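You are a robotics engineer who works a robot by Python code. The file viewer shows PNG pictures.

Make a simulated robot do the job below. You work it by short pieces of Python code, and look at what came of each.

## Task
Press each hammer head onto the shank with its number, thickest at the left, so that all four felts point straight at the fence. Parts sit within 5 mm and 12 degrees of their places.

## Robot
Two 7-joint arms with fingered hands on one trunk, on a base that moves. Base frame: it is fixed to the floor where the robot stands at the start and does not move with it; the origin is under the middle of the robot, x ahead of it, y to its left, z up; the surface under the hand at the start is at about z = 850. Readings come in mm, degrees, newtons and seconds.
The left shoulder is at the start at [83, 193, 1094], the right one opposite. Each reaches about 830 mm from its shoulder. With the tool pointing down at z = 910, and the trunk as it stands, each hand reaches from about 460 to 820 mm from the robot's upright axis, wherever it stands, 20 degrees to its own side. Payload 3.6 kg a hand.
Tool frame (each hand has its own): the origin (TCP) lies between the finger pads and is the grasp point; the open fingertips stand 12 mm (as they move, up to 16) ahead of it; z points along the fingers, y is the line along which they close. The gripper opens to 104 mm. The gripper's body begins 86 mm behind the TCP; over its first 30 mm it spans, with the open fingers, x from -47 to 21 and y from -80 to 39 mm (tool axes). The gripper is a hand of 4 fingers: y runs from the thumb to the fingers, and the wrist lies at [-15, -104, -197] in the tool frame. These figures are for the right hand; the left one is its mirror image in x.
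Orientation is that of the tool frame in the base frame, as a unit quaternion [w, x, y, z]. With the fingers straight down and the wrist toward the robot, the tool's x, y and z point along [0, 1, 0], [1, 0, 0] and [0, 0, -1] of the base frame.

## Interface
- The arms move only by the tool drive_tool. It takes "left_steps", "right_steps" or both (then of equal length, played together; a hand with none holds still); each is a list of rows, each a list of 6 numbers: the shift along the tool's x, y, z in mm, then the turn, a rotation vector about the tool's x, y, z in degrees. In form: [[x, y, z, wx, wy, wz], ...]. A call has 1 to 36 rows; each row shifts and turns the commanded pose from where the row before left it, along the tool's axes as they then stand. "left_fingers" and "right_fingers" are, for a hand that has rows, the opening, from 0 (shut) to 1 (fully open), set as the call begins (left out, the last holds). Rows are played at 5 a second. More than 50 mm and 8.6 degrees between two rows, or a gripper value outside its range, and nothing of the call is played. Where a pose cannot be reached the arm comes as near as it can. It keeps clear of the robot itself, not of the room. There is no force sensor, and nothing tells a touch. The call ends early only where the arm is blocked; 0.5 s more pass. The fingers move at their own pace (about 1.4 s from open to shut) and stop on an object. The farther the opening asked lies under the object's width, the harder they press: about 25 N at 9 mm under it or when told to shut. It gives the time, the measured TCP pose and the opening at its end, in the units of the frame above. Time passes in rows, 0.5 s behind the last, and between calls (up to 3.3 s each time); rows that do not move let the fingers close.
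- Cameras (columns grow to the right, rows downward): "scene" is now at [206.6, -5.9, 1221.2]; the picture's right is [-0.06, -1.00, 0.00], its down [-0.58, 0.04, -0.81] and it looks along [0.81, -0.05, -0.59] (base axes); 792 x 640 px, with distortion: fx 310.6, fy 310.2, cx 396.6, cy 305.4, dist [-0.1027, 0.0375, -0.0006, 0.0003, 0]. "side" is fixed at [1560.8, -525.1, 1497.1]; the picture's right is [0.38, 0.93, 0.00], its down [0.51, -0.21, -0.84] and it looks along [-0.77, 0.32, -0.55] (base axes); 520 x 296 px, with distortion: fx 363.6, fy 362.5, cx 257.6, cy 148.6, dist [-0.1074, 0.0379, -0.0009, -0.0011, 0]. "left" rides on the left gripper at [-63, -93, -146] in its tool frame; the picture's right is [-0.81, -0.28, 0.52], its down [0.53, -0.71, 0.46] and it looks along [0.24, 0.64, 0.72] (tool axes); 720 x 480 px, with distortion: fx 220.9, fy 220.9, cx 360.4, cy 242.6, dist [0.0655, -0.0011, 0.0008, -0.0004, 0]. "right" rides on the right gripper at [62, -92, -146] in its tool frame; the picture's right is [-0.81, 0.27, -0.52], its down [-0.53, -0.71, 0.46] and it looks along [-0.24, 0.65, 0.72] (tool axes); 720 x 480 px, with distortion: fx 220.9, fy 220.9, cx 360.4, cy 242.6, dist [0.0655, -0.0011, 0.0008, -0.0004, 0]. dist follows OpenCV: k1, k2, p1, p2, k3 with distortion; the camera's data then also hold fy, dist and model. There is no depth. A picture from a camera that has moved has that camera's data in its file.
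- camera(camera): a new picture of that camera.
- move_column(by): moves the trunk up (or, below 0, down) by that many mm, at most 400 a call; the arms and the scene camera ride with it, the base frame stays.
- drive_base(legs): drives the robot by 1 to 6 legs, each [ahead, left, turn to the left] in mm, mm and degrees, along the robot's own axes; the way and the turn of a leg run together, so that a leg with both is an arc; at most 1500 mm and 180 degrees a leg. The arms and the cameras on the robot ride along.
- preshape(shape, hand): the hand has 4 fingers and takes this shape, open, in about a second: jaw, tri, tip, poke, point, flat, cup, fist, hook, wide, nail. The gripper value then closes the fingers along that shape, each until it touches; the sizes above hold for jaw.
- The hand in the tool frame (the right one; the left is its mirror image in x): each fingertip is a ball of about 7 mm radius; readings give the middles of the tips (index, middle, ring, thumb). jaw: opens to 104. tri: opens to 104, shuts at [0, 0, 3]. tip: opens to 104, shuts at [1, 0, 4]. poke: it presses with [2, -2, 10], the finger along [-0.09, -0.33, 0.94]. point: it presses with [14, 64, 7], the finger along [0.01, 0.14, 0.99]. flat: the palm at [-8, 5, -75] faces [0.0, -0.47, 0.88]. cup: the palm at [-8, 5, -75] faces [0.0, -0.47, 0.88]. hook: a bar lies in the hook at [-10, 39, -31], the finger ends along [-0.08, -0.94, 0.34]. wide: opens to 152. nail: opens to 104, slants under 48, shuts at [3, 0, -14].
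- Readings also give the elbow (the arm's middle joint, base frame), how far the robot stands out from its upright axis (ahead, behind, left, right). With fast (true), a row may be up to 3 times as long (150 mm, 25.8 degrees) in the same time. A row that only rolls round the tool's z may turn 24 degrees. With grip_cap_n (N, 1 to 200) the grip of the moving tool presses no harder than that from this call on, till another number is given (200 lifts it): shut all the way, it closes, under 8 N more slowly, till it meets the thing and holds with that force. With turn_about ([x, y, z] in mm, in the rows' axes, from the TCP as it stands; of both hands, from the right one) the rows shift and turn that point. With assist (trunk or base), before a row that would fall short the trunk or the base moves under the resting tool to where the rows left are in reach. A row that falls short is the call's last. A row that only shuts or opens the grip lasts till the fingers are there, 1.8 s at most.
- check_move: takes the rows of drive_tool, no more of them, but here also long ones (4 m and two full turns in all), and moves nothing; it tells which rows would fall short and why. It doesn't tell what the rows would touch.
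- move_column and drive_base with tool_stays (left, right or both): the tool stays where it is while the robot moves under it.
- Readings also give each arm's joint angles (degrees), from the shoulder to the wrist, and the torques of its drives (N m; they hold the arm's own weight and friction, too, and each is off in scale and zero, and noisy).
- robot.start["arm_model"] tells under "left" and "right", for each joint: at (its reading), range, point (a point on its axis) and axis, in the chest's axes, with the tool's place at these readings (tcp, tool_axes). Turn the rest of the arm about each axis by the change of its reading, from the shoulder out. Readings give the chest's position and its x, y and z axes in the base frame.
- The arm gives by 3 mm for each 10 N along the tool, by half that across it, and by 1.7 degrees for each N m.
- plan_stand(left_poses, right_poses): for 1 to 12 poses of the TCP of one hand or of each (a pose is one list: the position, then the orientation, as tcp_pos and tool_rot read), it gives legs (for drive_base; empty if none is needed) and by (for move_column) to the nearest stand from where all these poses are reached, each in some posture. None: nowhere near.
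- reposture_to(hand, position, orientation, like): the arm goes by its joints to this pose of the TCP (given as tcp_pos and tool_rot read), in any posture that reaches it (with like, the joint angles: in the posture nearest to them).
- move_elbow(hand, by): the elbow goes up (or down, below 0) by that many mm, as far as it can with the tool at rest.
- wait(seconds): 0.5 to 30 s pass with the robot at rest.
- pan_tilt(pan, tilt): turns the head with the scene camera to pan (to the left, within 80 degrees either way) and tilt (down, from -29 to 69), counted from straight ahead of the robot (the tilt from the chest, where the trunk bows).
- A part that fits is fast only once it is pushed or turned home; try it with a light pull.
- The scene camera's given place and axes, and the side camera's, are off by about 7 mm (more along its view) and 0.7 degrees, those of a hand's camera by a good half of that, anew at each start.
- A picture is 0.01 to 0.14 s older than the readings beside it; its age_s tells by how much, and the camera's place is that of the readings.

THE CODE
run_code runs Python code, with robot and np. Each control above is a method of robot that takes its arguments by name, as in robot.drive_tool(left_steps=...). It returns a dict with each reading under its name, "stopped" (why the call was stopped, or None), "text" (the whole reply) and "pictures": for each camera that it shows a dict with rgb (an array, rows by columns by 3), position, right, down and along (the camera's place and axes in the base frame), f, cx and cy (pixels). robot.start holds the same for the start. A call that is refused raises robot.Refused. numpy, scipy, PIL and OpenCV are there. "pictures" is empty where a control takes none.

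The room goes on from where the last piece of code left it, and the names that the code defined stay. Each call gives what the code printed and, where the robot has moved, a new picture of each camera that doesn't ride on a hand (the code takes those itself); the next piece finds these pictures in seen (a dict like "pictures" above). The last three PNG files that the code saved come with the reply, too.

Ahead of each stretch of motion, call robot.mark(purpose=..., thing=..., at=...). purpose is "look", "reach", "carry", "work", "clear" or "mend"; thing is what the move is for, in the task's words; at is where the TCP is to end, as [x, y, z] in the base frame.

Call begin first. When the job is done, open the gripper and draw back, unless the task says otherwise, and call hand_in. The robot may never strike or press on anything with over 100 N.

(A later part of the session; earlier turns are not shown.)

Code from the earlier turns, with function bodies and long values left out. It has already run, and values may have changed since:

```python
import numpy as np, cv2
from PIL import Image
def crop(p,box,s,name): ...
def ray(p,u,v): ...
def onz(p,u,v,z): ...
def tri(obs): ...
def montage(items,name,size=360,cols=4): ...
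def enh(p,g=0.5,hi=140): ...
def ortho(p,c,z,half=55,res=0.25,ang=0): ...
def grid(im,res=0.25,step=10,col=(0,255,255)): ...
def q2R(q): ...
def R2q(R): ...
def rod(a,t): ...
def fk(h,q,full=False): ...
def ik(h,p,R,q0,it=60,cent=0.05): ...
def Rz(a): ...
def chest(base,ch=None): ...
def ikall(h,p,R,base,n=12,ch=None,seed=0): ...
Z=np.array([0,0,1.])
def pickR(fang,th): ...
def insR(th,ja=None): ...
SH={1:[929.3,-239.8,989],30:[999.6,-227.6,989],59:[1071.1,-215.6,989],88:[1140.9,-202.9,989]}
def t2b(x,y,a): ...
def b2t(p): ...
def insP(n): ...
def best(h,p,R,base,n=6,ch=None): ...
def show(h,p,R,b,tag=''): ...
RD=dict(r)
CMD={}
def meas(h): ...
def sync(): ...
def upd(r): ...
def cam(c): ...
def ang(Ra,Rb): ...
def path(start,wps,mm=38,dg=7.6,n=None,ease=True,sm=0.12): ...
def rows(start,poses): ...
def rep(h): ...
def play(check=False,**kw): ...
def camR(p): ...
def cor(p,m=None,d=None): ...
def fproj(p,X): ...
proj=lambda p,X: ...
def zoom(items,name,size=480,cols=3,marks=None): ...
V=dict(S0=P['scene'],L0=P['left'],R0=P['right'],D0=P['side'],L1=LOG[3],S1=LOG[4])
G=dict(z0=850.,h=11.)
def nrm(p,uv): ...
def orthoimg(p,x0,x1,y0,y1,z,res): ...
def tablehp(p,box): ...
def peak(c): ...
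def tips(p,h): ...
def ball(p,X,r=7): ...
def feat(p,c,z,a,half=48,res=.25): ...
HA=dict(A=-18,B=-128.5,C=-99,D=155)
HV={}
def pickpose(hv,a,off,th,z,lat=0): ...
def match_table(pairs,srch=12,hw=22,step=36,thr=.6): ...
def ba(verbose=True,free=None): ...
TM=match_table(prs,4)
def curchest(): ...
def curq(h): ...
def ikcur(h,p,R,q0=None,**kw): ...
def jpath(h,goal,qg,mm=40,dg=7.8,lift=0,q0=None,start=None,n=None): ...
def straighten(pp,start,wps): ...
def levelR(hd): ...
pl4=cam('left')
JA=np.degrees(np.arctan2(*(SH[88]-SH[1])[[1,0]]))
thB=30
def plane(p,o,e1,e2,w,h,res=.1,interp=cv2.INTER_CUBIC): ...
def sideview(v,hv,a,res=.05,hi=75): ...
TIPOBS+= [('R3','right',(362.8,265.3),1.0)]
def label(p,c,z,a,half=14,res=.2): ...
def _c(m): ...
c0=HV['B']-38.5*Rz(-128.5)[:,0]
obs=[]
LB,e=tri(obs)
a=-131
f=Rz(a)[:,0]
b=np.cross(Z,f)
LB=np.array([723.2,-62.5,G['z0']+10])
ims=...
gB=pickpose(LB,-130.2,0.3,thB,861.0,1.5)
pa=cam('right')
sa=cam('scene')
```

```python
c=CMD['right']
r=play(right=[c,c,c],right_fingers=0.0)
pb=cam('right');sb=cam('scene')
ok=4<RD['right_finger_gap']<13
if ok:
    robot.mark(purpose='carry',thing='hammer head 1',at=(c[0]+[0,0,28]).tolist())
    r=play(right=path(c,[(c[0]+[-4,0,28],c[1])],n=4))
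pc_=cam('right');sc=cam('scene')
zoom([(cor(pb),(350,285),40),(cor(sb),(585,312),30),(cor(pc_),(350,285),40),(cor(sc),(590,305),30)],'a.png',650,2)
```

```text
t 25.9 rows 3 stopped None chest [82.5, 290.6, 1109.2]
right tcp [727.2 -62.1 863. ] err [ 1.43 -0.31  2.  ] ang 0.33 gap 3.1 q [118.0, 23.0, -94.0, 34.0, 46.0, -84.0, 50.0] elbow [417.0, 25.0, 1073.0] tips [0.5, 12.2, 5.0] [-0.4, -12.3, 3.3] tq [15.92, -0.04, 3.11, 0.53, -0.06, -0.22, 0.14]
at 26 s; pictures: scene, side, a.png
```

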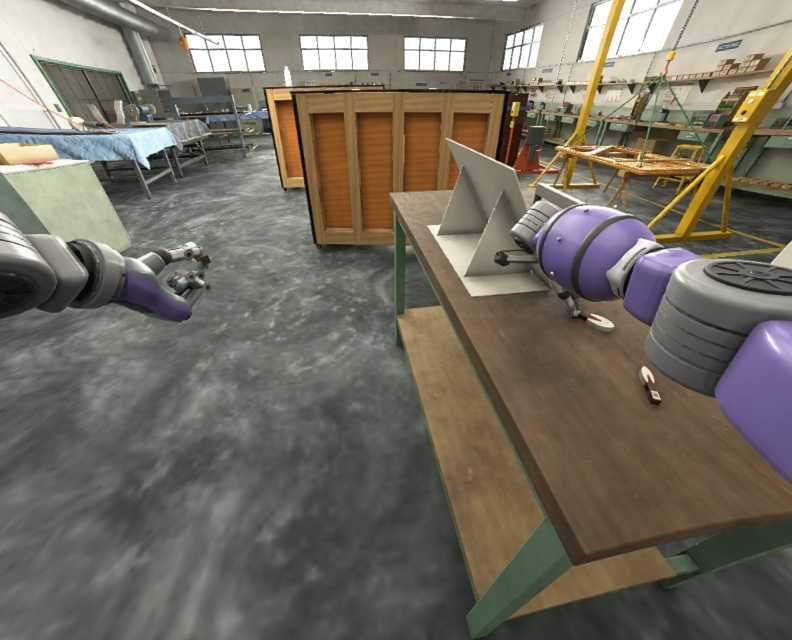

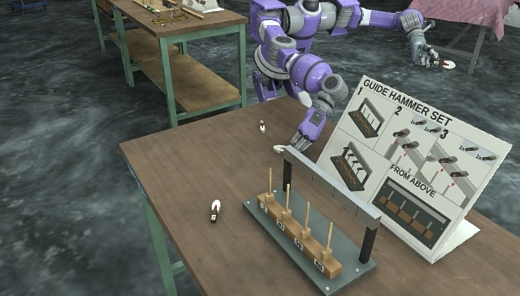

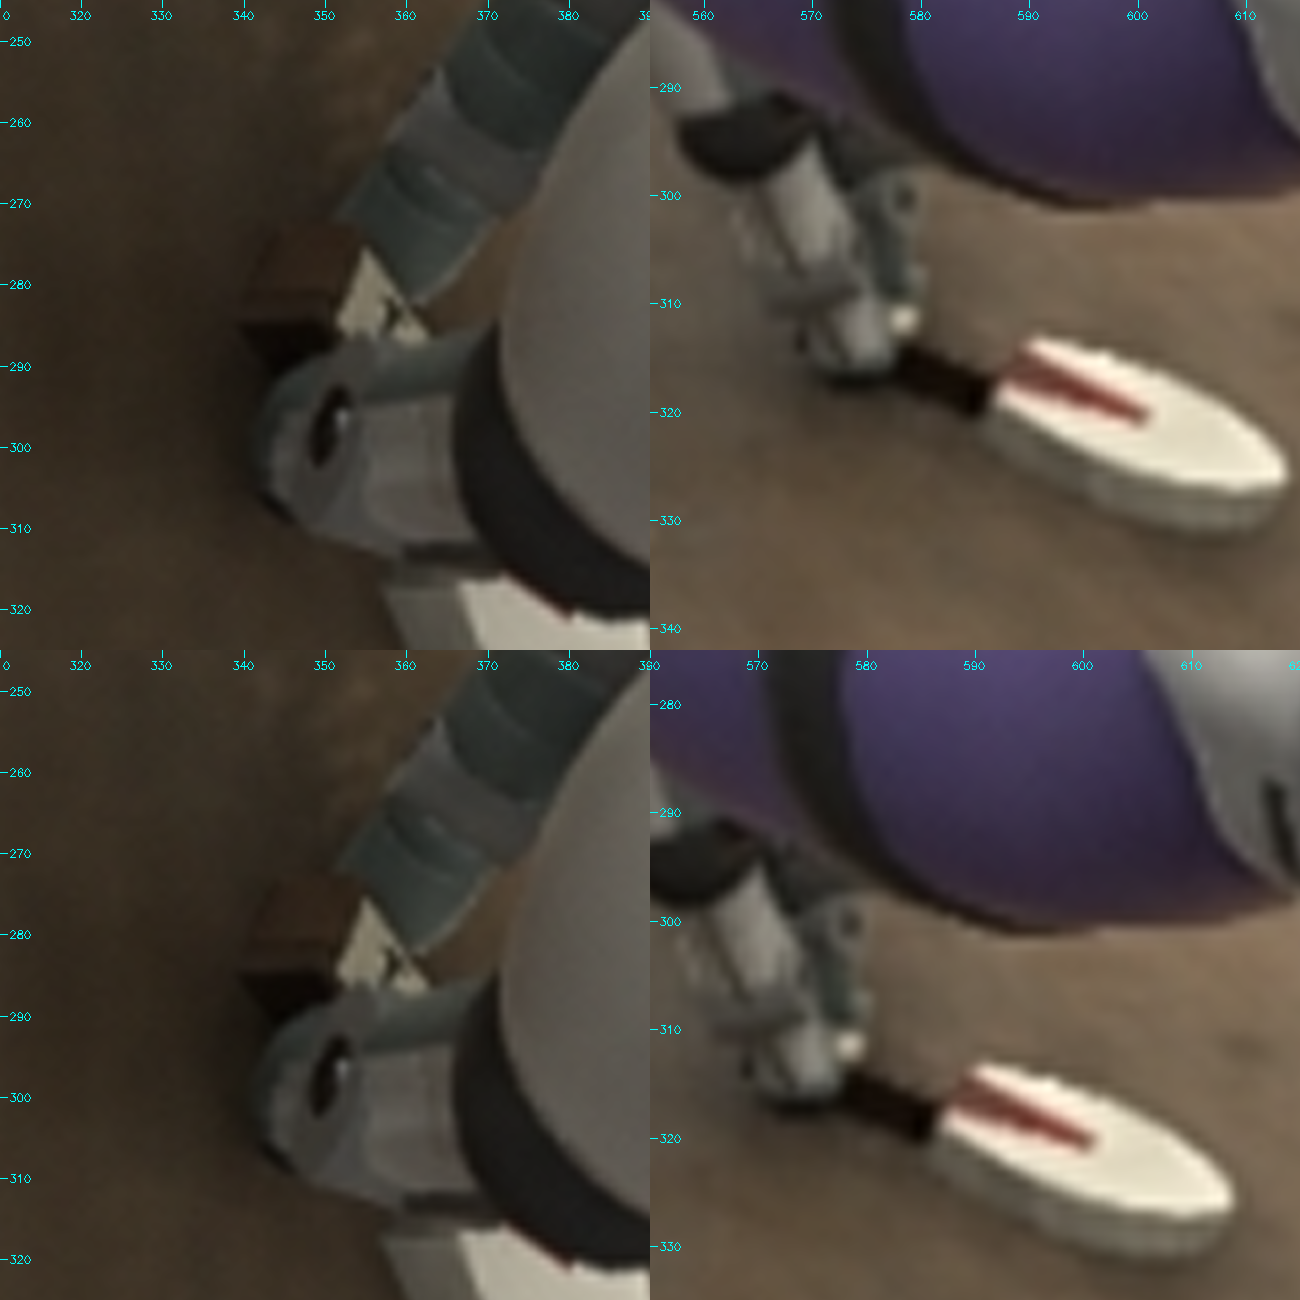

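```python
robot.mark(purpose='carry',thing='hammer head 1',at=(c[0]+[-6,0,30]).tolist())
r=play(right=path(c,[(c[0]+[-6,0,30],c[1])],n=4))
pc_=cam('right');sc=cam('scene');pl5=cam('left')
zoom([(cor(pc_),(360,300),55),(cor(sc),(590,305),35),(cor(pl4),(395,285),55),(cor(pl5),(395,285),55)],'a.png',650,2)
```

```text
t 27.0 rows 4 stopped None chest [82.7, 290.6, 1105.5]
right tcp [720.5 -62.6 890.6] err [ 0.73 -0.81 -0.4 ] ang 0.26 gap 9.5 q [123.0, 26.0, -99.0, 41.0, 51.0, -88.0, 52.0] elbow [413.1, 9.9, 1094.2] tips [2.4, 10.0, 4.4] [0.5, -11.4, 2.2] tq [17.94, -0.09, 4.07, -0.12, -0.82, -0.17, 0.13]
at 27 s; pictures: scene, side, a.png
```

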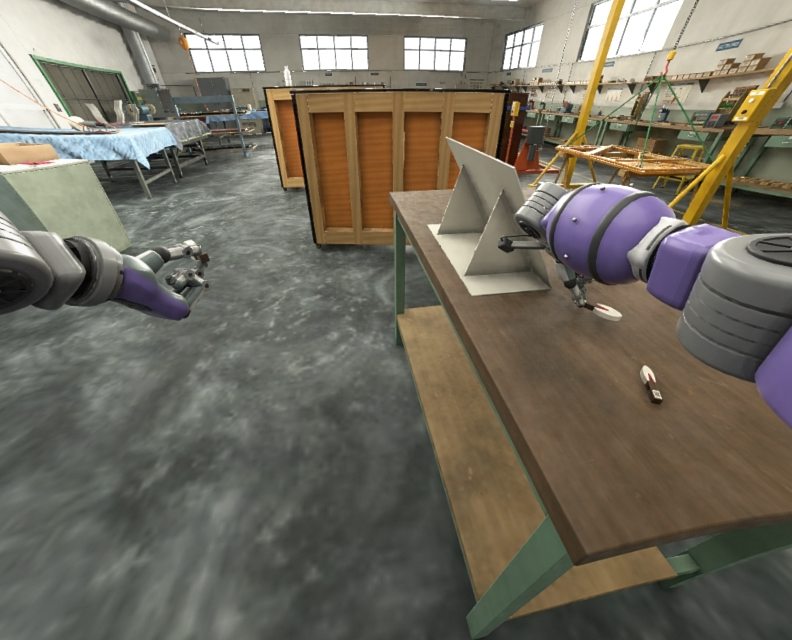

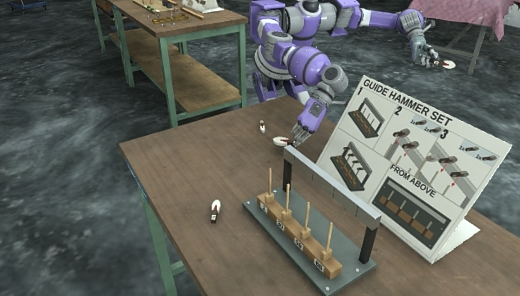

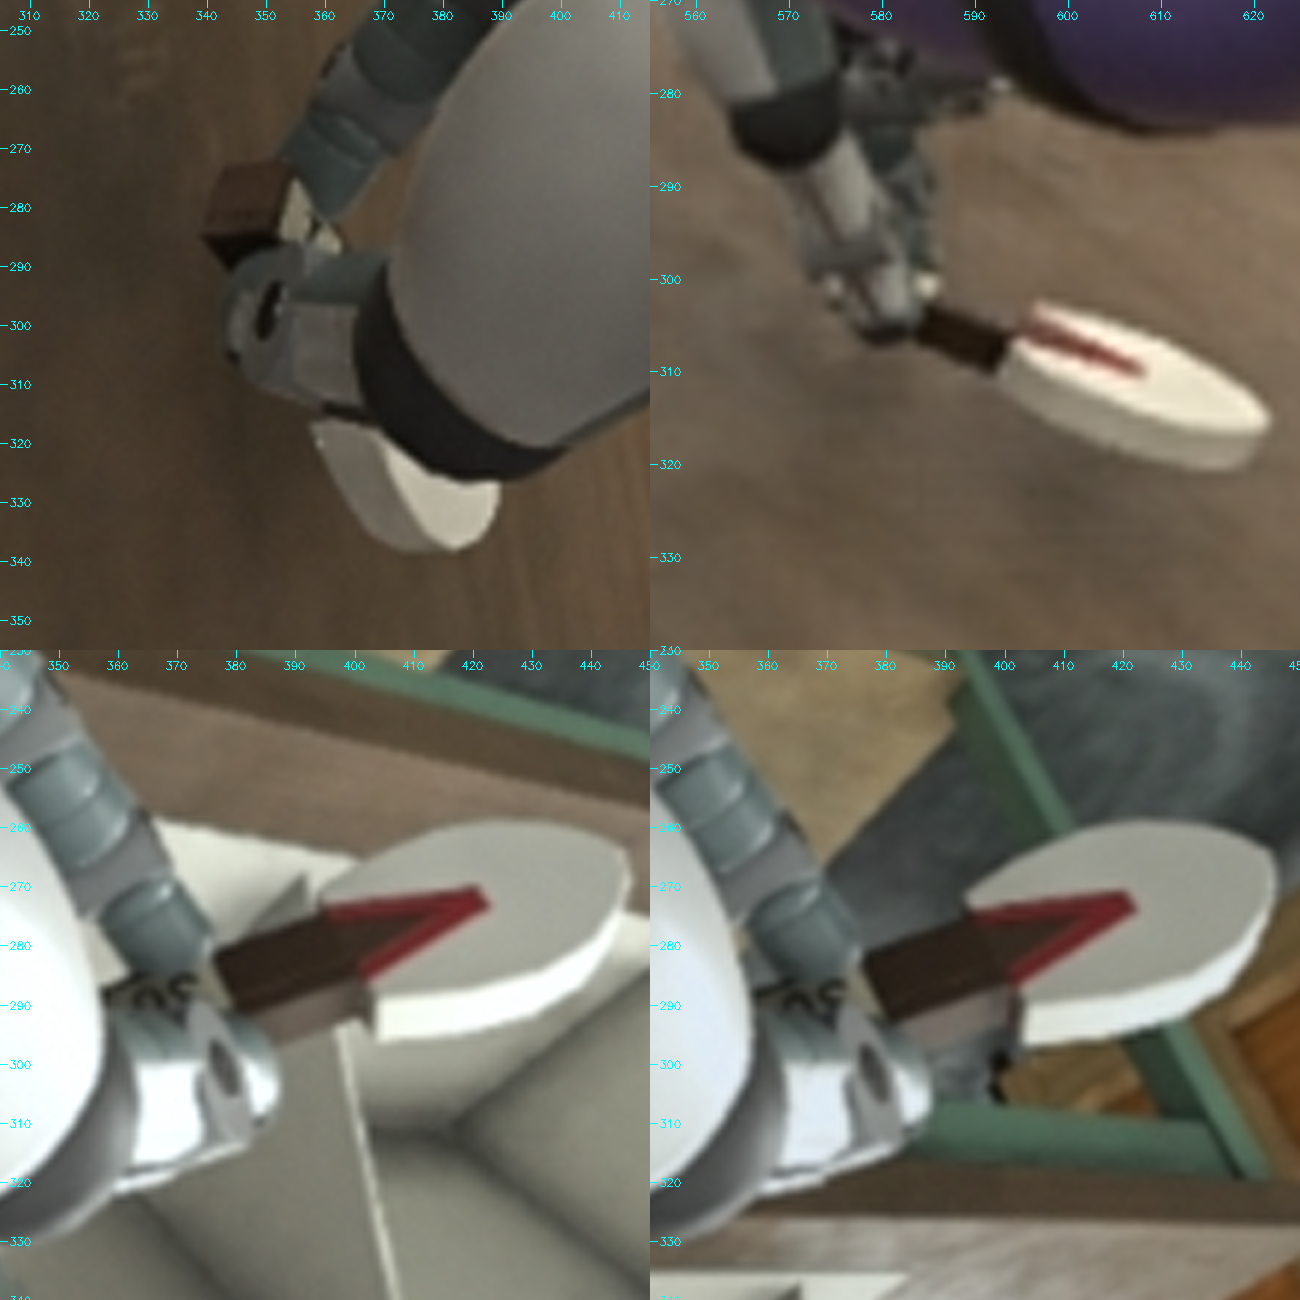

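```python
def insP(n,off=14): return np.array([SH[n][0],SH[n][1],993.])-off*Rz(JA)[:,1]
gA=pickpose(HV['A'],-17,-35,30,862);gD=pickpose(HV['D'],155,-37,45,861)
print('   L30 R1 | A-left L88 L59| D-right R59 R88')
for a in [44,50,56,62,68]:
  for x in [60,120,180,240,300]:
    b=t2b(x,-315,a)
    print(a,x,best('left',insP(30),insR(30),b),best('right',insP(1),insR(30),b),'|',best('left',*gA,b),best('left',insP(88),insR(30),b),best('left',insP(59),insR(30),b),'|',best('right',*gD,b),best('right',insP(59),insR(45),b),best('right',insP(88),insR(45),b))
```

```text
L30 R1 | A-left L88 L59| D-right R59 R88
44 60  37/526  21/537 |  47/542   --     17/590 |   --     33/562   --   
44 120  48/472  17/527 |  46/542   --     34/535 |   --     34/534  33/567
44 180  41/420  11/523 |  44/549  32/543  46/481 |  10/589  32/510  34/538
44 240  28/370   4/525 |  41/562  45/489  43/429 |  21/561  29/493  33/514
44 300  17/324   xx    |  37/581  45/436  30/378 |  27/538  23/483  29/495
50 60  26/548  26/516 |  47/553   --      --    |   --     45/541  33/581
50 120  39/494  21/506 |  46/551   --     24/557 |   --     44/512  44/546
50 180  47/442  17/502 |  44/555  21/565  37/503 |  16/568  39/489  44/516
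50 240  33/392  12/506 |  42/566  35/511  48/451 |  25/540  32/471  40/492
50 300  22/345   3/517 |  37/583  46/458  36/400 |  33/517  27/462  33/474
56 60  15/570  23/495 |  47/566   --      --    |   --     51/521  38/561
56 120  29/517  18/484 |  46/562   --     12/579 |   9/582  44/491  49/526
56 180  41/464  13/481 |  44/564   8/588  27/525 |  20/548  36/467  45/495
56 240  39/414   7/486 |  41/573  25/533  39/473 |  28/519  29/450  37/471
56 300  27/367   6/498 |  34/587  37/481  41/422 |  35/496  24/440  30/452
62 60   2/592  20/473 |  39/581   --      --    |   --     50/501  41/543
62 120  20/539  15/463 |  43/575   --      --    |  13/563  42/471  51/507
62 180  30/486   3/460 |  43/576   --     17/547 |  22/529  34/446  43/475
62 240  43/436   xx    |  38/582  15/555  30/495 |  30/499  27/428  35/450
62 300  33/389   xx    |  27/595  28/503  41/445 |  37/475  22/419  28/431
68 60   --     18/452 |   --      --      --    |   3/586  48/483  42/526
68 120   9/560  12/441 |  31/591   --      --    |  15/546  40/452  50/489
68 180  23/508   5/439 |  32/590   --      6/569 |  24/511  32/426  41/456
68 240  34/458   1/444 |  27/595   4/577  21/517 |  32/480  25/407  33/430
68 300  38/411   xx    |   --     19/524  32/467 |  39/455  19/397  26/410
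at 27 s; pictures: none, as the robot has not moved
```

```python
def rb(p,hd=None):
    x,y,a=RD['robot x, y, heading'];P_=Rz(a)@np.array(p,float)+[x,y,0]
    return P_ if hd is None else (P_,levelR(hd+a))
goal=rb([630,-230,1035],-18)
q,e,mg,el=ikcur('right',*goal,q0=np.array([120,35,-85,110,40,-70,-110.]));print(q,e,mg,el)
pp=jpath('right',goal,q)
pp=straighten(pp,CMD['right'][0],[[680,-50,980],goal[0]])
def trace(h,pp,th=30,step=2):
    qq=curq(h);sx=1 if h=='right' else -1
    for p,R in pp[::step]+[pp[-1]]:
        qq,e,mg,el=ikcur(h,p,R,qq,it=25);f=R@np.array([-np.cos(np.radians(th)),0,np.sin(np.radians(th))])
        print(p.round(0),'tip',(p+75*f).round(0),'cam',(p+R@[62*sx,-92,-146]).round(0),'wr',(p+R@[-15*sx,-104,-197]).round(0),qq.round(0),round(e,1),el.round(0))
trace('right',pp);print(len(pp));play(check=True,right=pp)
```

```text
[125.39  48.98 -84.41 115.98  41.97 -90.   -97.48] 5.092540023453964e-13 24.997590021894155 [ 354.89  -99.64 1107.08]
[717. -61. 896.] tip [ 673. -121.  899.] cam [723.  96. 990.] wr [ 692.   71. 1074.] [121.  28. -89.  43.  43. -90.  46.] 0.0 [ 411.    3. 1083.]
[711. -59. 910.] tip [ 682. -127.  920.] cam [695. 101. 998.] wr [ 682.   74. 1086.] [121.  30. -86.  50.  41. -92.  32.] 0.0 [ 406.  -12. 1085.]
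[704. -57. 927.] tip [ 692. -129.  943.] cam [ 663.  101. 1011.] wr [ 668.   78. 1101.] [122.  34. -86.  57.  42. -92.  19.] 0.0 [ 399.  -29. 1090.]
[695. -54. 946.] tip [ 702. -126.  968.] cam [ 630.   97. 1027.] wr [ 650.   83. 1117.] [123.  37. -86.  65.  44. -93.   6.] 0.0 [ 391.  -46. 1099.]
[687. -47. 965.] tip [ 712. -113.  990.] cam [ 598.   92. 1044.] wr [ 630.   91. 1131.] [125.  40. -87.  73.  46. -94.  -6.] 0.0 [ 383.  -59. 1107.]
[680. -34. 981.] tip [ 722.  -90. 1008.] cam [ 569.   89. 1058.] wr [ 609.  104. 1141.] [127.  42. -87.  80.  47. -94. -17.] 0.0 [ 377.  -69. 1113.]
[676. -14. 993.] tip [ 731.  -57. 1020.] cam [ 545.   89. 1070.] wr [ 587.  120. 1147.] [128.  43. -88.  87.  48. -95. -28.] 0.0 [ 374.  -73. 1117.]
[ 673.    9. 1002.] tip [ 738.  -16. 1028.] cam [ 527.   90. 1080.] wr [ 565.  139. 1149.] [129.  43. -88.  93.  48. -95. -39.] 0.0 [ 372.  -75. 1120.]
[ 670.   32. 1010.] tip [ 740.   26. 1034.] cam [ 514.   88. 1089.] wr [ 544.  153. 1149.] [129.  44. -88.  98.  48. -94. -50.] 0.0 [ 371.  -77. 1121.]
[ 667.   54. 1018.] tip [ 738.   66. 1038.] cam [ 506.   85. 1099.] wr [ 522.  163. 1148.] [129.  45. -88. 104.  47. -94. -62.] 0.0 [ 368.  -81. 1120.]
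[ 665.   73. 1025.] tip [ 732.  103. 1039.] cam [ 502.   81. 1109.] wr [ 502.  167. 1146.] [128.  46. -87. 109.  46. -93. -74.] 0.0 [ 365.  -86. 1117.]
[ 663.   88. 1031.] tip [ 722.  134. 1037.] cam [ 502.   76. 1119.] wr [ 485.  165. 1142.] [127.  48. -86. 113.  44. -91. -87.] 0.0 [ 359.  -94. 1112.]
[ 661.  100. 1035.] tip [ 713.  154. 1035.] cam [ 504.   75. 1127.] wr [ 474.  163. 1139.] [126.  49. -85. 116.  42. -90. -97.] 0.0 [ 355. -100. 1109.]
[ 661.  100. 1035.] tip [ 713.  154. 1035.] cam [ 504.   75. 1127.] wr [ 474.  163. 1139.] [126.  49. -85. 116.  42. -90. -97.] 0.0 [ 355. -100. 1107.]
25
every row is in reach
right fingertips at the last pose, as now bent (base frame): [[664.0, 97.0, 1025.0], [608.0, 123.0, 1038.0], [604.0, 140.0, 1040.0], [663.0, 100.0, 1046.0]]
at 27 s; pictures: scene, side
```

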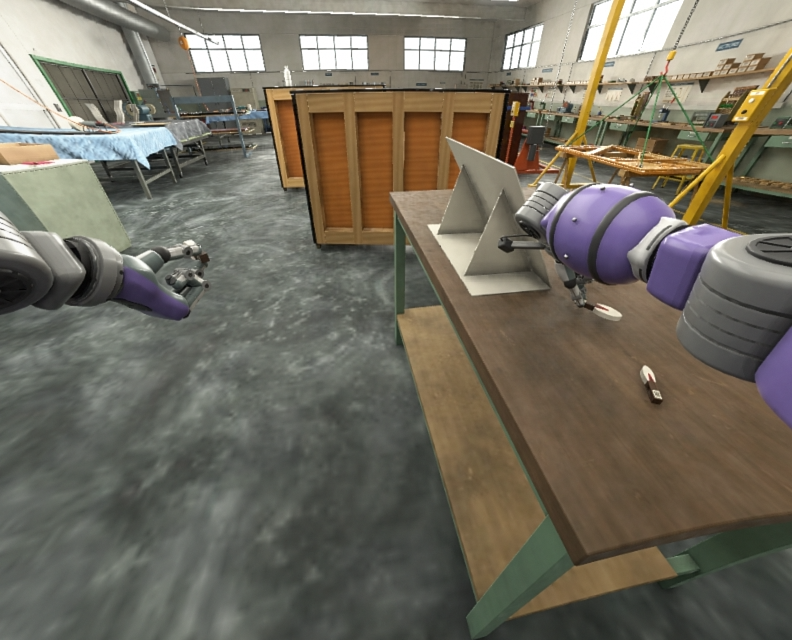

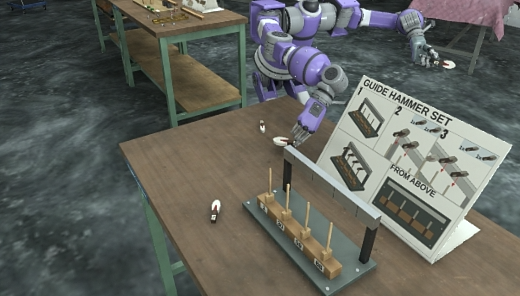

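```python
robot.mark(purpose='carry',thing='hammer head 1',at=goal[0].tolist())
r=play(right=pp)
pr5=cam('right');ps5=cam('scene');pl5=cam('left')
X=goal[0]+[20,20,0]
zoom([(cor(pr5),(360,300),55),(cor(ps5),proj(cor(ps5),X)[0],55)],'a.png',700,2)
def leg(a,b):
    d=Rz(-a[2])[:2,:2]@(np.array(b[:2])-a[:2]);th=np.radians(b[2]-a[2])
    if abs(th)>1e-6: d=Rz(-np.degrees(th)/2)[:2,:2]@d*(th/2)/np.sin(th/2)
    return [float(d[0]),float(d[1]),float(b[2]-a[2])]
def sweep(a,lg,n=12):
    o=[];p=np.array(a,float)
    for i in range(n*10):
        p[:2]+=Rz(p[2]+lg[2]/n/20)[:2,:2]@np.array(lg[:2])/n/10;p[2]+=lg[2]/n/10
        if i%10==9:o.append(p.copy())
    return o
def tdist(p):
    t=b2t(p);return np.hypot(max(-t[0],0,t[0]-1268),max(-t[1],0,t[1]-688))
a0=np.array(RD['robot x, y, heading']);W1=np.array(t2b(-300,-270,22));F1=np.array(t2b(90,-318,50))
legs=[leg(a0,W1),leg(W1,F1)];print(legs)
lt=Rz(-a0[2])@(meas('left')[0]-[a0[0],a0[1],0]);rt=Rz(-a0[2])@(meas('right')[0]-[a0[0],a0[1],0])+[60,50,0]
for p in sweep(a0,legs[0])+sweep(W1,legs[1],5):
    print(p.round(0),round(tdist(p)),'L',b2t(Rz(p[2])@(lt+[60,50,0])+[p[0],p[1],0])[:2].round(0),'R',b2t(Rz(p[2])@rt+[p[0],p[1],0])[:2].round(0))
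print('card',b2t([780,138]),b2t([809,-49]),'fence',b2t([882,-168]))
```

```text
t 32.6 rows 25 stopped None chest [83.7, 291.2, 1103.7]
right tcp [ 660.1  100.8 1035.8] err [-1.01  0.49  0.8 ] ang 0.41 gap 8.8 q [151.0, 46.0, -115.0, 116.0, 51.0, -77.0, -85.0] elbow [341.2, -88.2, 1191.6] tips [2.4, 10.0, 4.4] [1.8, -11.4, 1.7] tq [12.09, -2.49, 6.75, -0.98, -0.87, -0.24, 0.11]
[[-205.02264203762334, -1187.4219890133907, 28.5], [290.18188008821755, -270.75527381059277, 28.0]]
[  9. 186.   6.] 315 L [ 406. 1078.] R [391. 596.]
[ 5. 85.  9.] 308 L [ 373. 1009.] R [378. 527.]
[  5. -15.  11.] 324 L [343. 938.] R [367. 456.]
[   9. -115.   14.] 338 L [316. 866.] R [360. 386.]
[  18. -215.   16.] 348 L [291. 792.] R [355. 315.]
[  31. -315.   18.] 353 L [270. 718.] R [354. 244.]
[  47. -414.   21.] 355 L [252. 643.] R [355. 173.]
[  68. -512.   23.] 352 L [237. 568.] R [359. 102.]
[  93. -609.   25.] 345 L [225. 492.] R [367.  31.]
[ 122. -706.   28.] 342 L [216. 415.] R [377. -39.]
[ 155. -800.   30.] 362 L [210. 338.] R [ 390. -109.]
[ 192. -894.   33.] 404 L [208. 261.] R [ 406. -178.]
[ 271. -905.   38.] 371 L [229. 283.] R [ 469. -135.]
[ 350. -907.   44.] 345 L [248. 308.] R [528. -85.]
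[ 429. -903.   49.] 329 L [264. 333.] R [581. -30.]
[ 507. -890.   55.] 324 L [278. 361.] R [629.  30.]
[ 584. -870.   61.] 318 L [289. 389.] R [670.  94.]
card [466.27 637.4    0.  ] [460.7  448.25   0.  ] fence [510.79 317.94   0.  ]
at 33 s; pictures: scene, side, a.png
```

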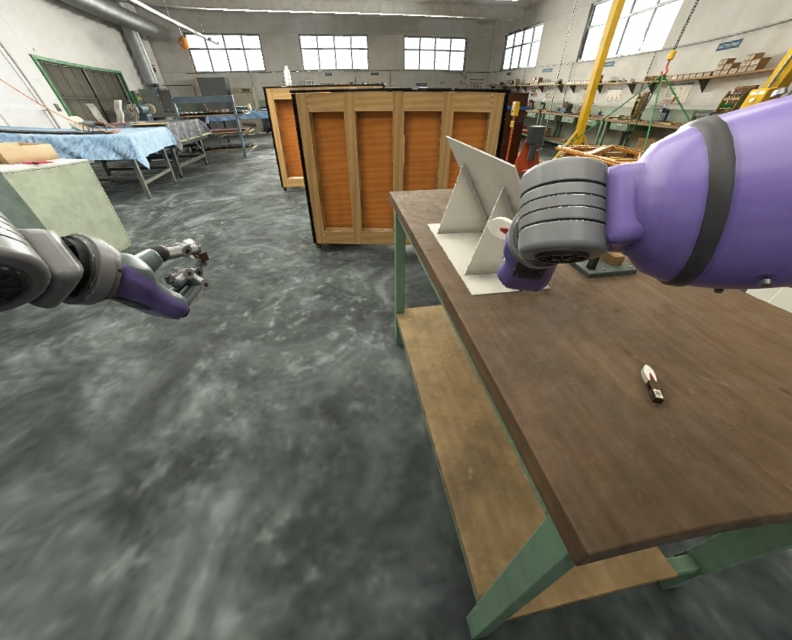

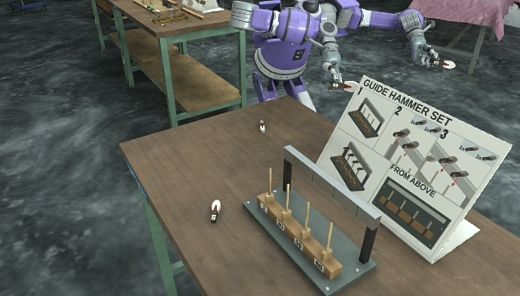

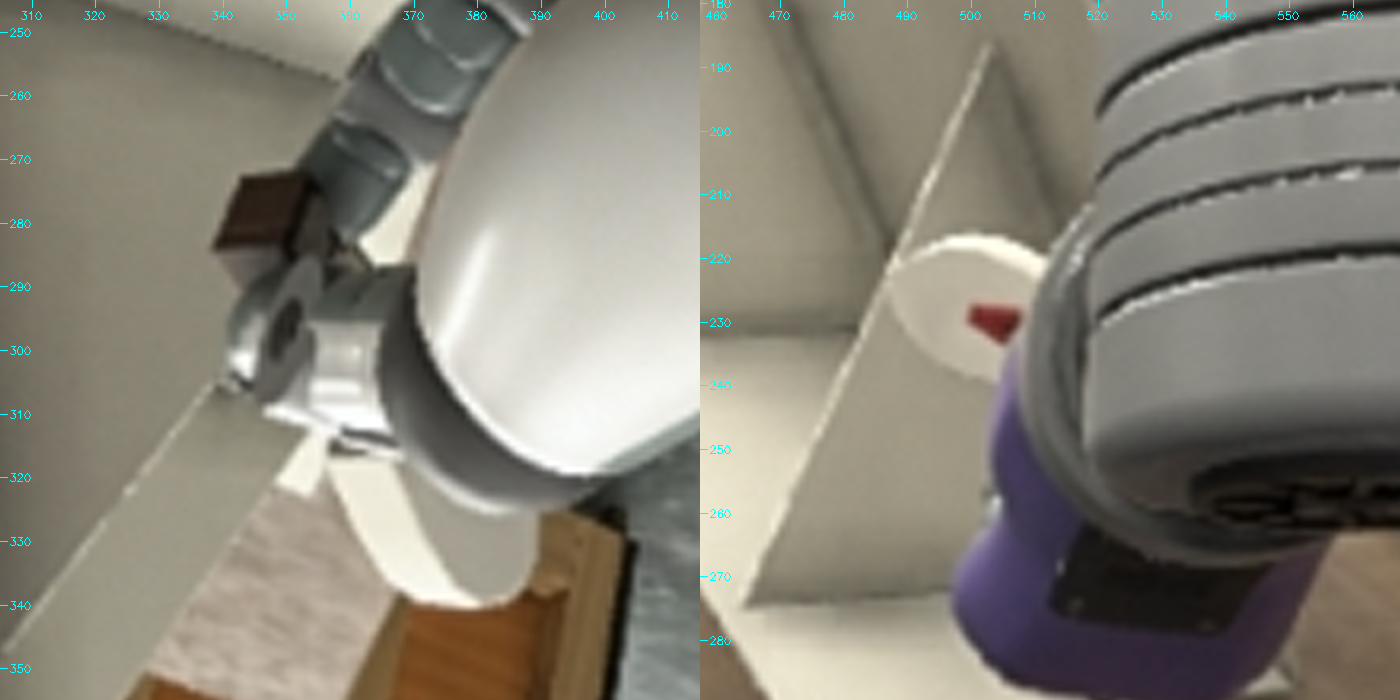

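```python
robot.mark(purpose='carry',thing='hammer heads 30 and 1',at=(Rz(F1[2])@lt+[F1[0],F1[1],0]).tolist())
r=upd(robot.drive_base(legs=legs));print(r['text']);sync()
print(b2t(RD['robot x, y, heading']))
V['S5']=cam('scene');V['L5']=cam('left');V['R5']=cam('right')
crop(V['L5'],(0,0,720,480),2,'a.png');crop(V['R5'],(0,0,720,480),2,'b.png');crop(V['S5'],(250,100,560,340),4.5,'c.png')
```

```text
time: 45.9
left_tcp_pos: [669.4, -210.6, 1029.4]
left_tool_rot: [0.657, -0.655, 0.264, -0.264]
left_finger_gap: 7.0
left_shape: tip
left_fingertips: [[-1.6, 7.2, 4.8], [8.9, -1.8, -58.7], [25.1, -4.2, -66.0], [-2.1, -13.7, 2.8]]
left_joint angles: [102.4, 69.9, -57.8, 120.6, 59.8, -60.4, -141.9]
left_joint torques: [8.52, 2.96, 4.75, -0.18, -0.33, 1.05, -0.21]
left_elbow: [275.6, -449.7, 1059.6]
right_tcp_pos: [1100.2, -427.2, 1036.2]
right_tool_rot: [-0.648, 0.649, -0.281, 0.283]
right_finger_gap: 6.8
right_shape: tip
right_fingertips: [[1.2, 11.3, 4.0], [-9.9, -2.1, -58.7], [-25.4, -4.1, -66.3], [1.8, -11.4, 1.7]]
right_joint angles: [151.0, 46.0, -115.3, 116.1, 51.0, -76.9, -84.9]
right_joint torques: [12.62, -1.55, 6.7, -0.77, -0.92, -0.21, 0.08]
right_elbow: [1087.5, -797.7, 1191.0]
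trunk travel left (down, up): [-324.0, 213.0]
robot x, y, heading: [596.0, -865.8, 61.3]
stands out: [642.0, 280.0, 550.0, 470.0]
chest position: [626.7, -806.8, 1103.6]
chest axes: [[0.404, 0.7345, -0.5452], [-0.8763, 0.4817, -0.0004], [0.2623, 0.478, 0.8383]]
head pan, tilt: [-3.6, 35.9]
[ 102.42 -316.06    0.  ]
at 46 s; pictures: scene, side, a.png, b.png, c.png
```

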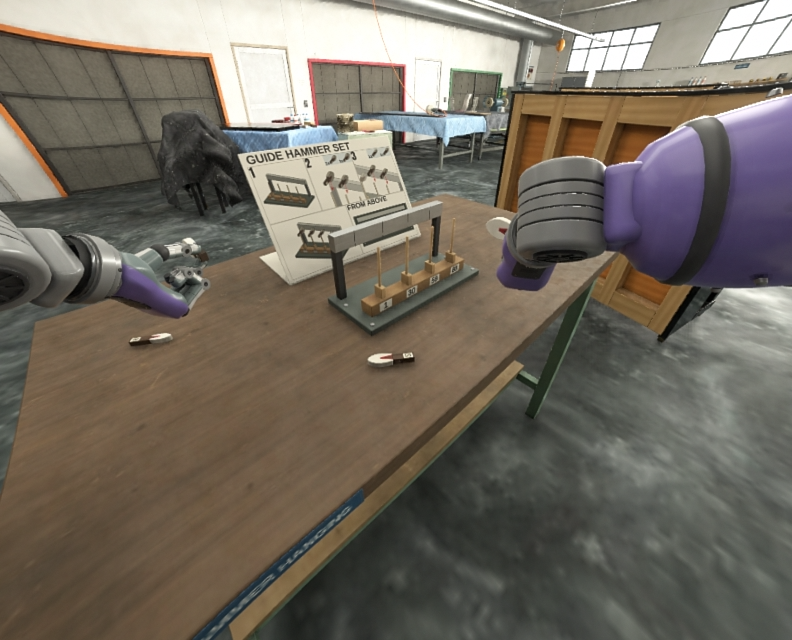

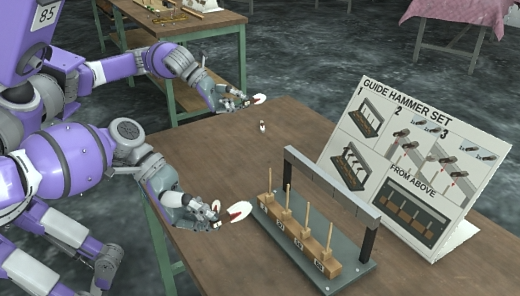

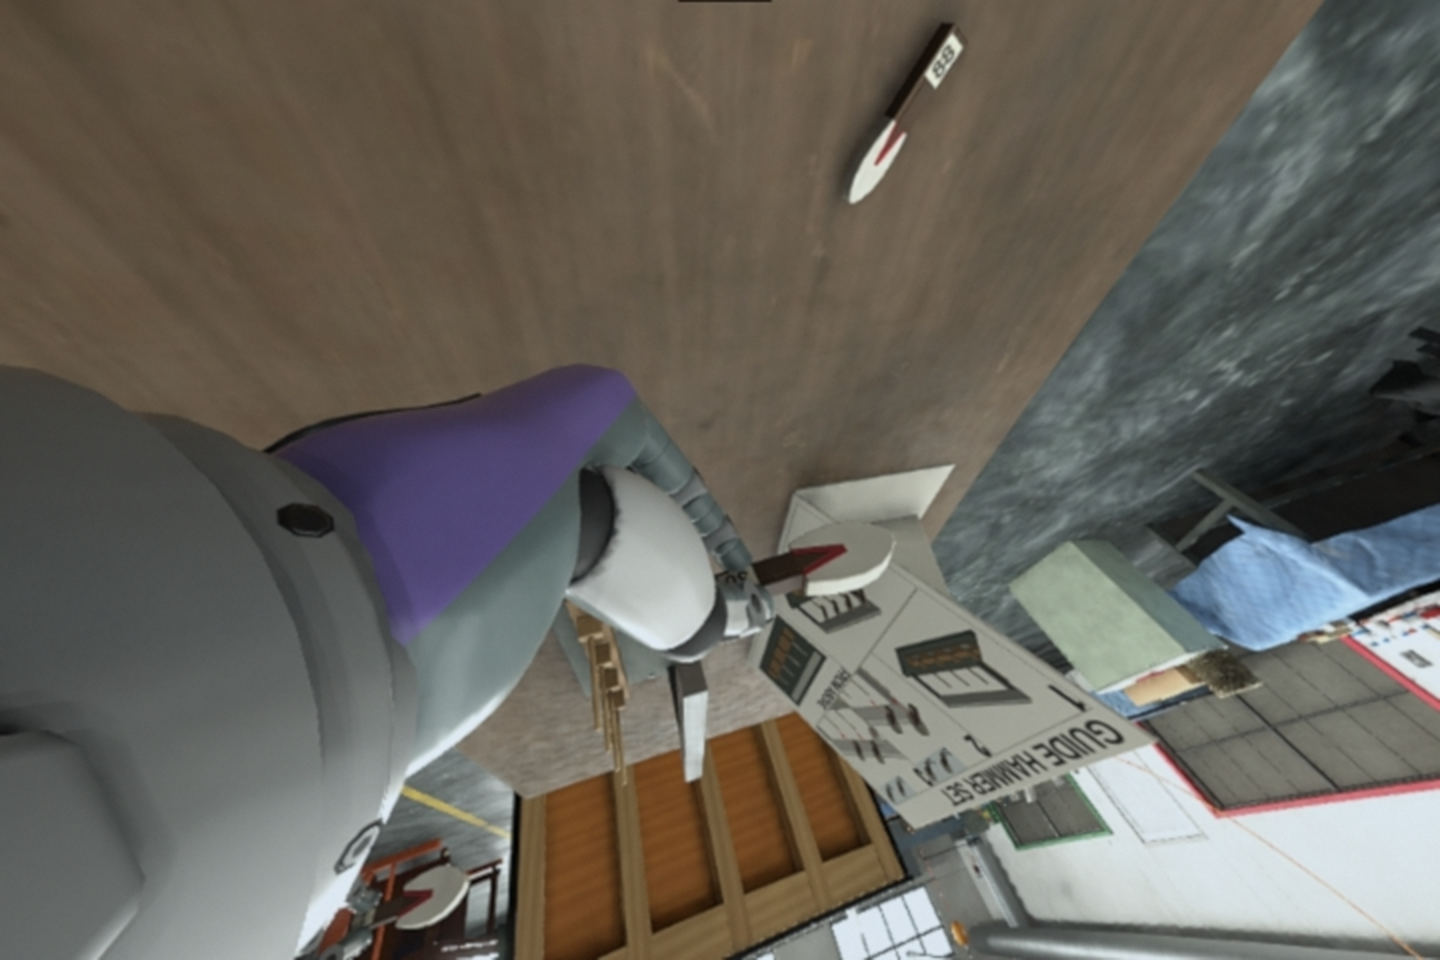

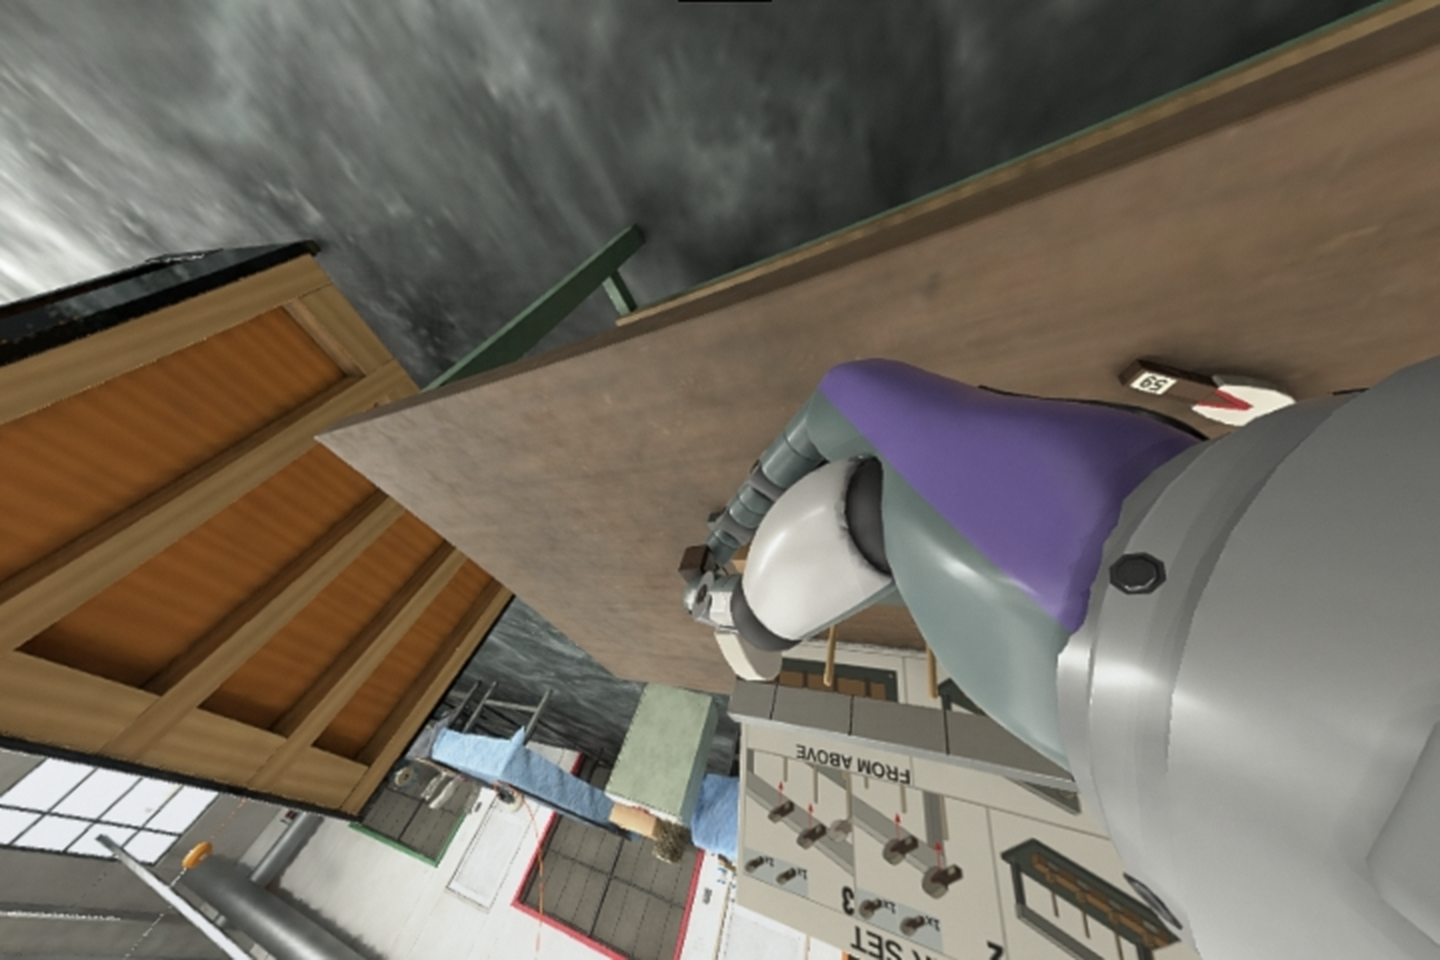

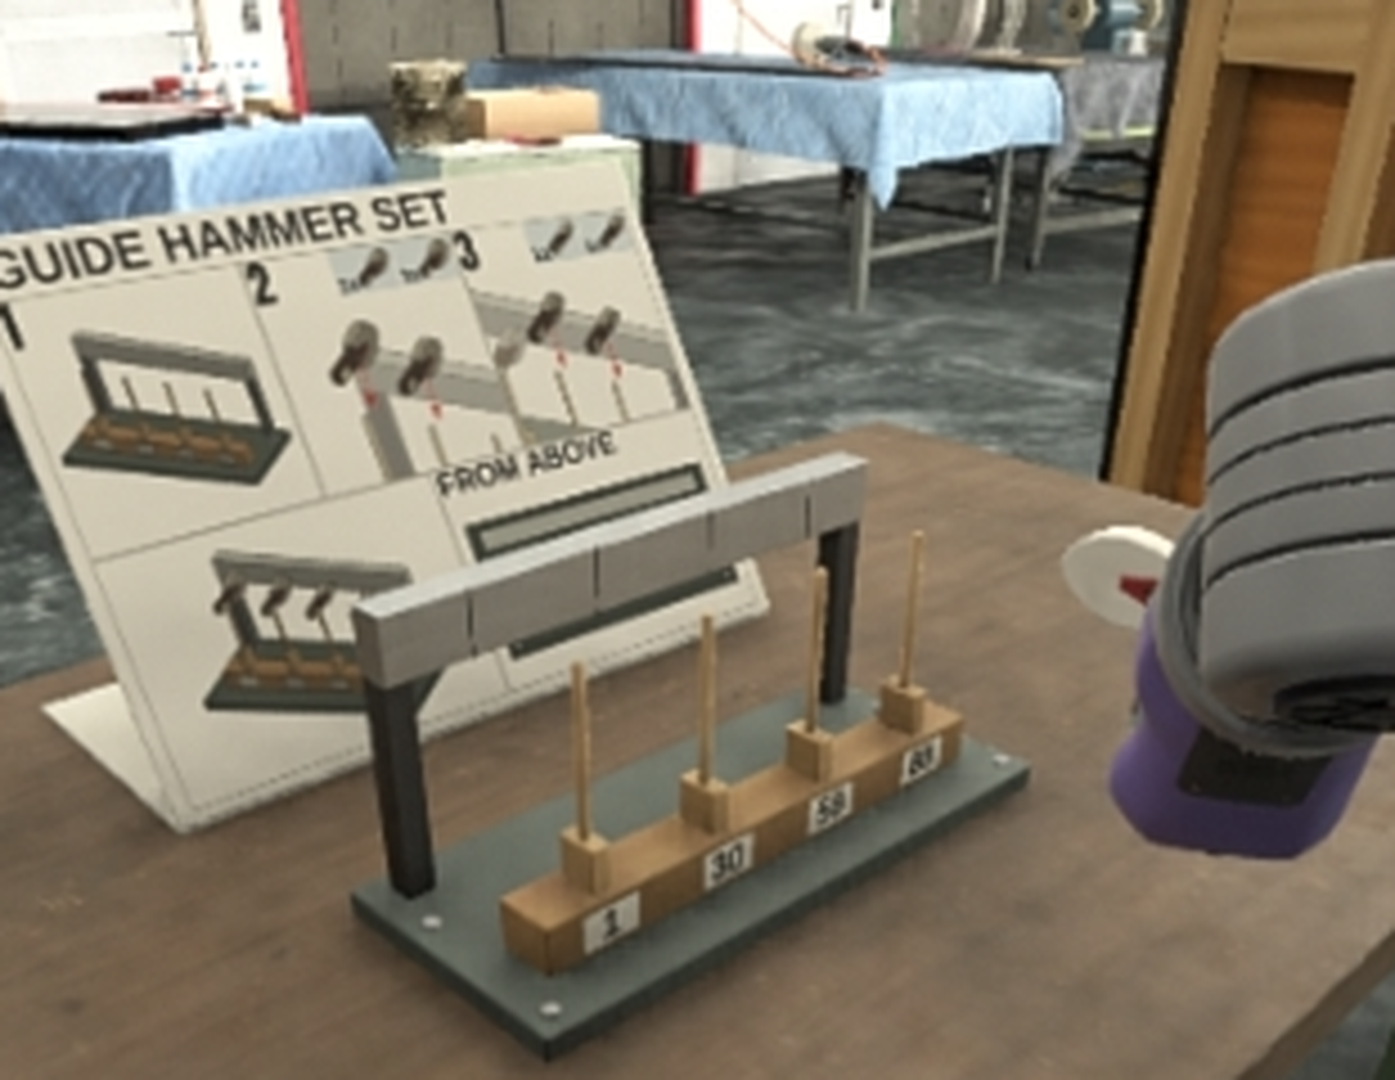

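```python
BOX=(330,1500,-560,260)
TM.update(match_table([('S5','S0'),('S5','D0'),('S5','R0'),('S5','L0'),('L5','S0'),('L5','L0'),('L5','S5'),('R5','S5'),('R5','D0'),('R5','S0')],8))
info=ba(False)
for k in('S5','L5','R5'):print(k,V[k]['d'])
it=[]
for n in SH:
    X=info['s%d'%n][0];c=cor(V['S5']);it.append((c,proj(c,X)[0],12,[proj(c,X)]))
for k,n in(('R5',88),('R5',59),('L5',88),('L5',1)):
    X=info['s%d'%n][0];c=cor(V[k]);it.append((c,proj(c,X)[0],14,[proj(c,info['s%d'%m][0]) for m in SH]))
zoom(it,'a.png',400,4)
obs=[(cor(V[v]),*proj(cor(V[v]),feat(V[v],HV['D'][:2],G['z0']+10,HA['D']))[0]) for v in ['S0','D0','S3','S5','R5']]
HV['D'],e=tri(obs);print(HV['D'],e)
Image.fromarray(np.vstack([sideview(V[k],HV['D'],156,hi=90) for k in('S5','R5')])).save('b.png')
```

```text
S5 S0 168; S5 D0 158; S5 R0 139; S5 L0 66; L5 S0 68; L5 L0 43; L5 S5 61; R5 S5 29; R5 D0 4; R5 S0 15; 
z0 849.86 +- 0.40 tipoff [ 0.38 -1.22  0.61]
left [-4.67 -0.76  3.03  0.2  -0.05  0.1 ] [0.41 0.4  0.66 0.04 0.04 0.05]
right [ 1.88  1.36  2.11  0.21 -0.1  -0.04] [0.41 0.43 0.6  0.04 0.04 0.04]
scene [ 0.86 -4.41  3.8   0.19 -0.06  0.06] [0.46 0.43 0.79 0.03 0.04 0.04]
side [-0.63  1.73  4.76 -0.36 -0.39 -0.06] [0.66 0.56 0.95 0.02 0.04 0.03]
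S5 [ 0.34 -0.33 -1.19 -0.04  0.01 -0.02]
L5 [-0.36 -0.01 -1.38 -0.09  0.04 -0.05]
R5 [0.37 0.73 0.85 0.   0.03 0.03]
[ 880.28 -370.43  860.61] [0.10359570413376523, 0.8175278908016933, 0.4763020630341912, 0.2676515135236146, 0.28617090265564155]
at 46 s; pictures: a.png, b.png
```

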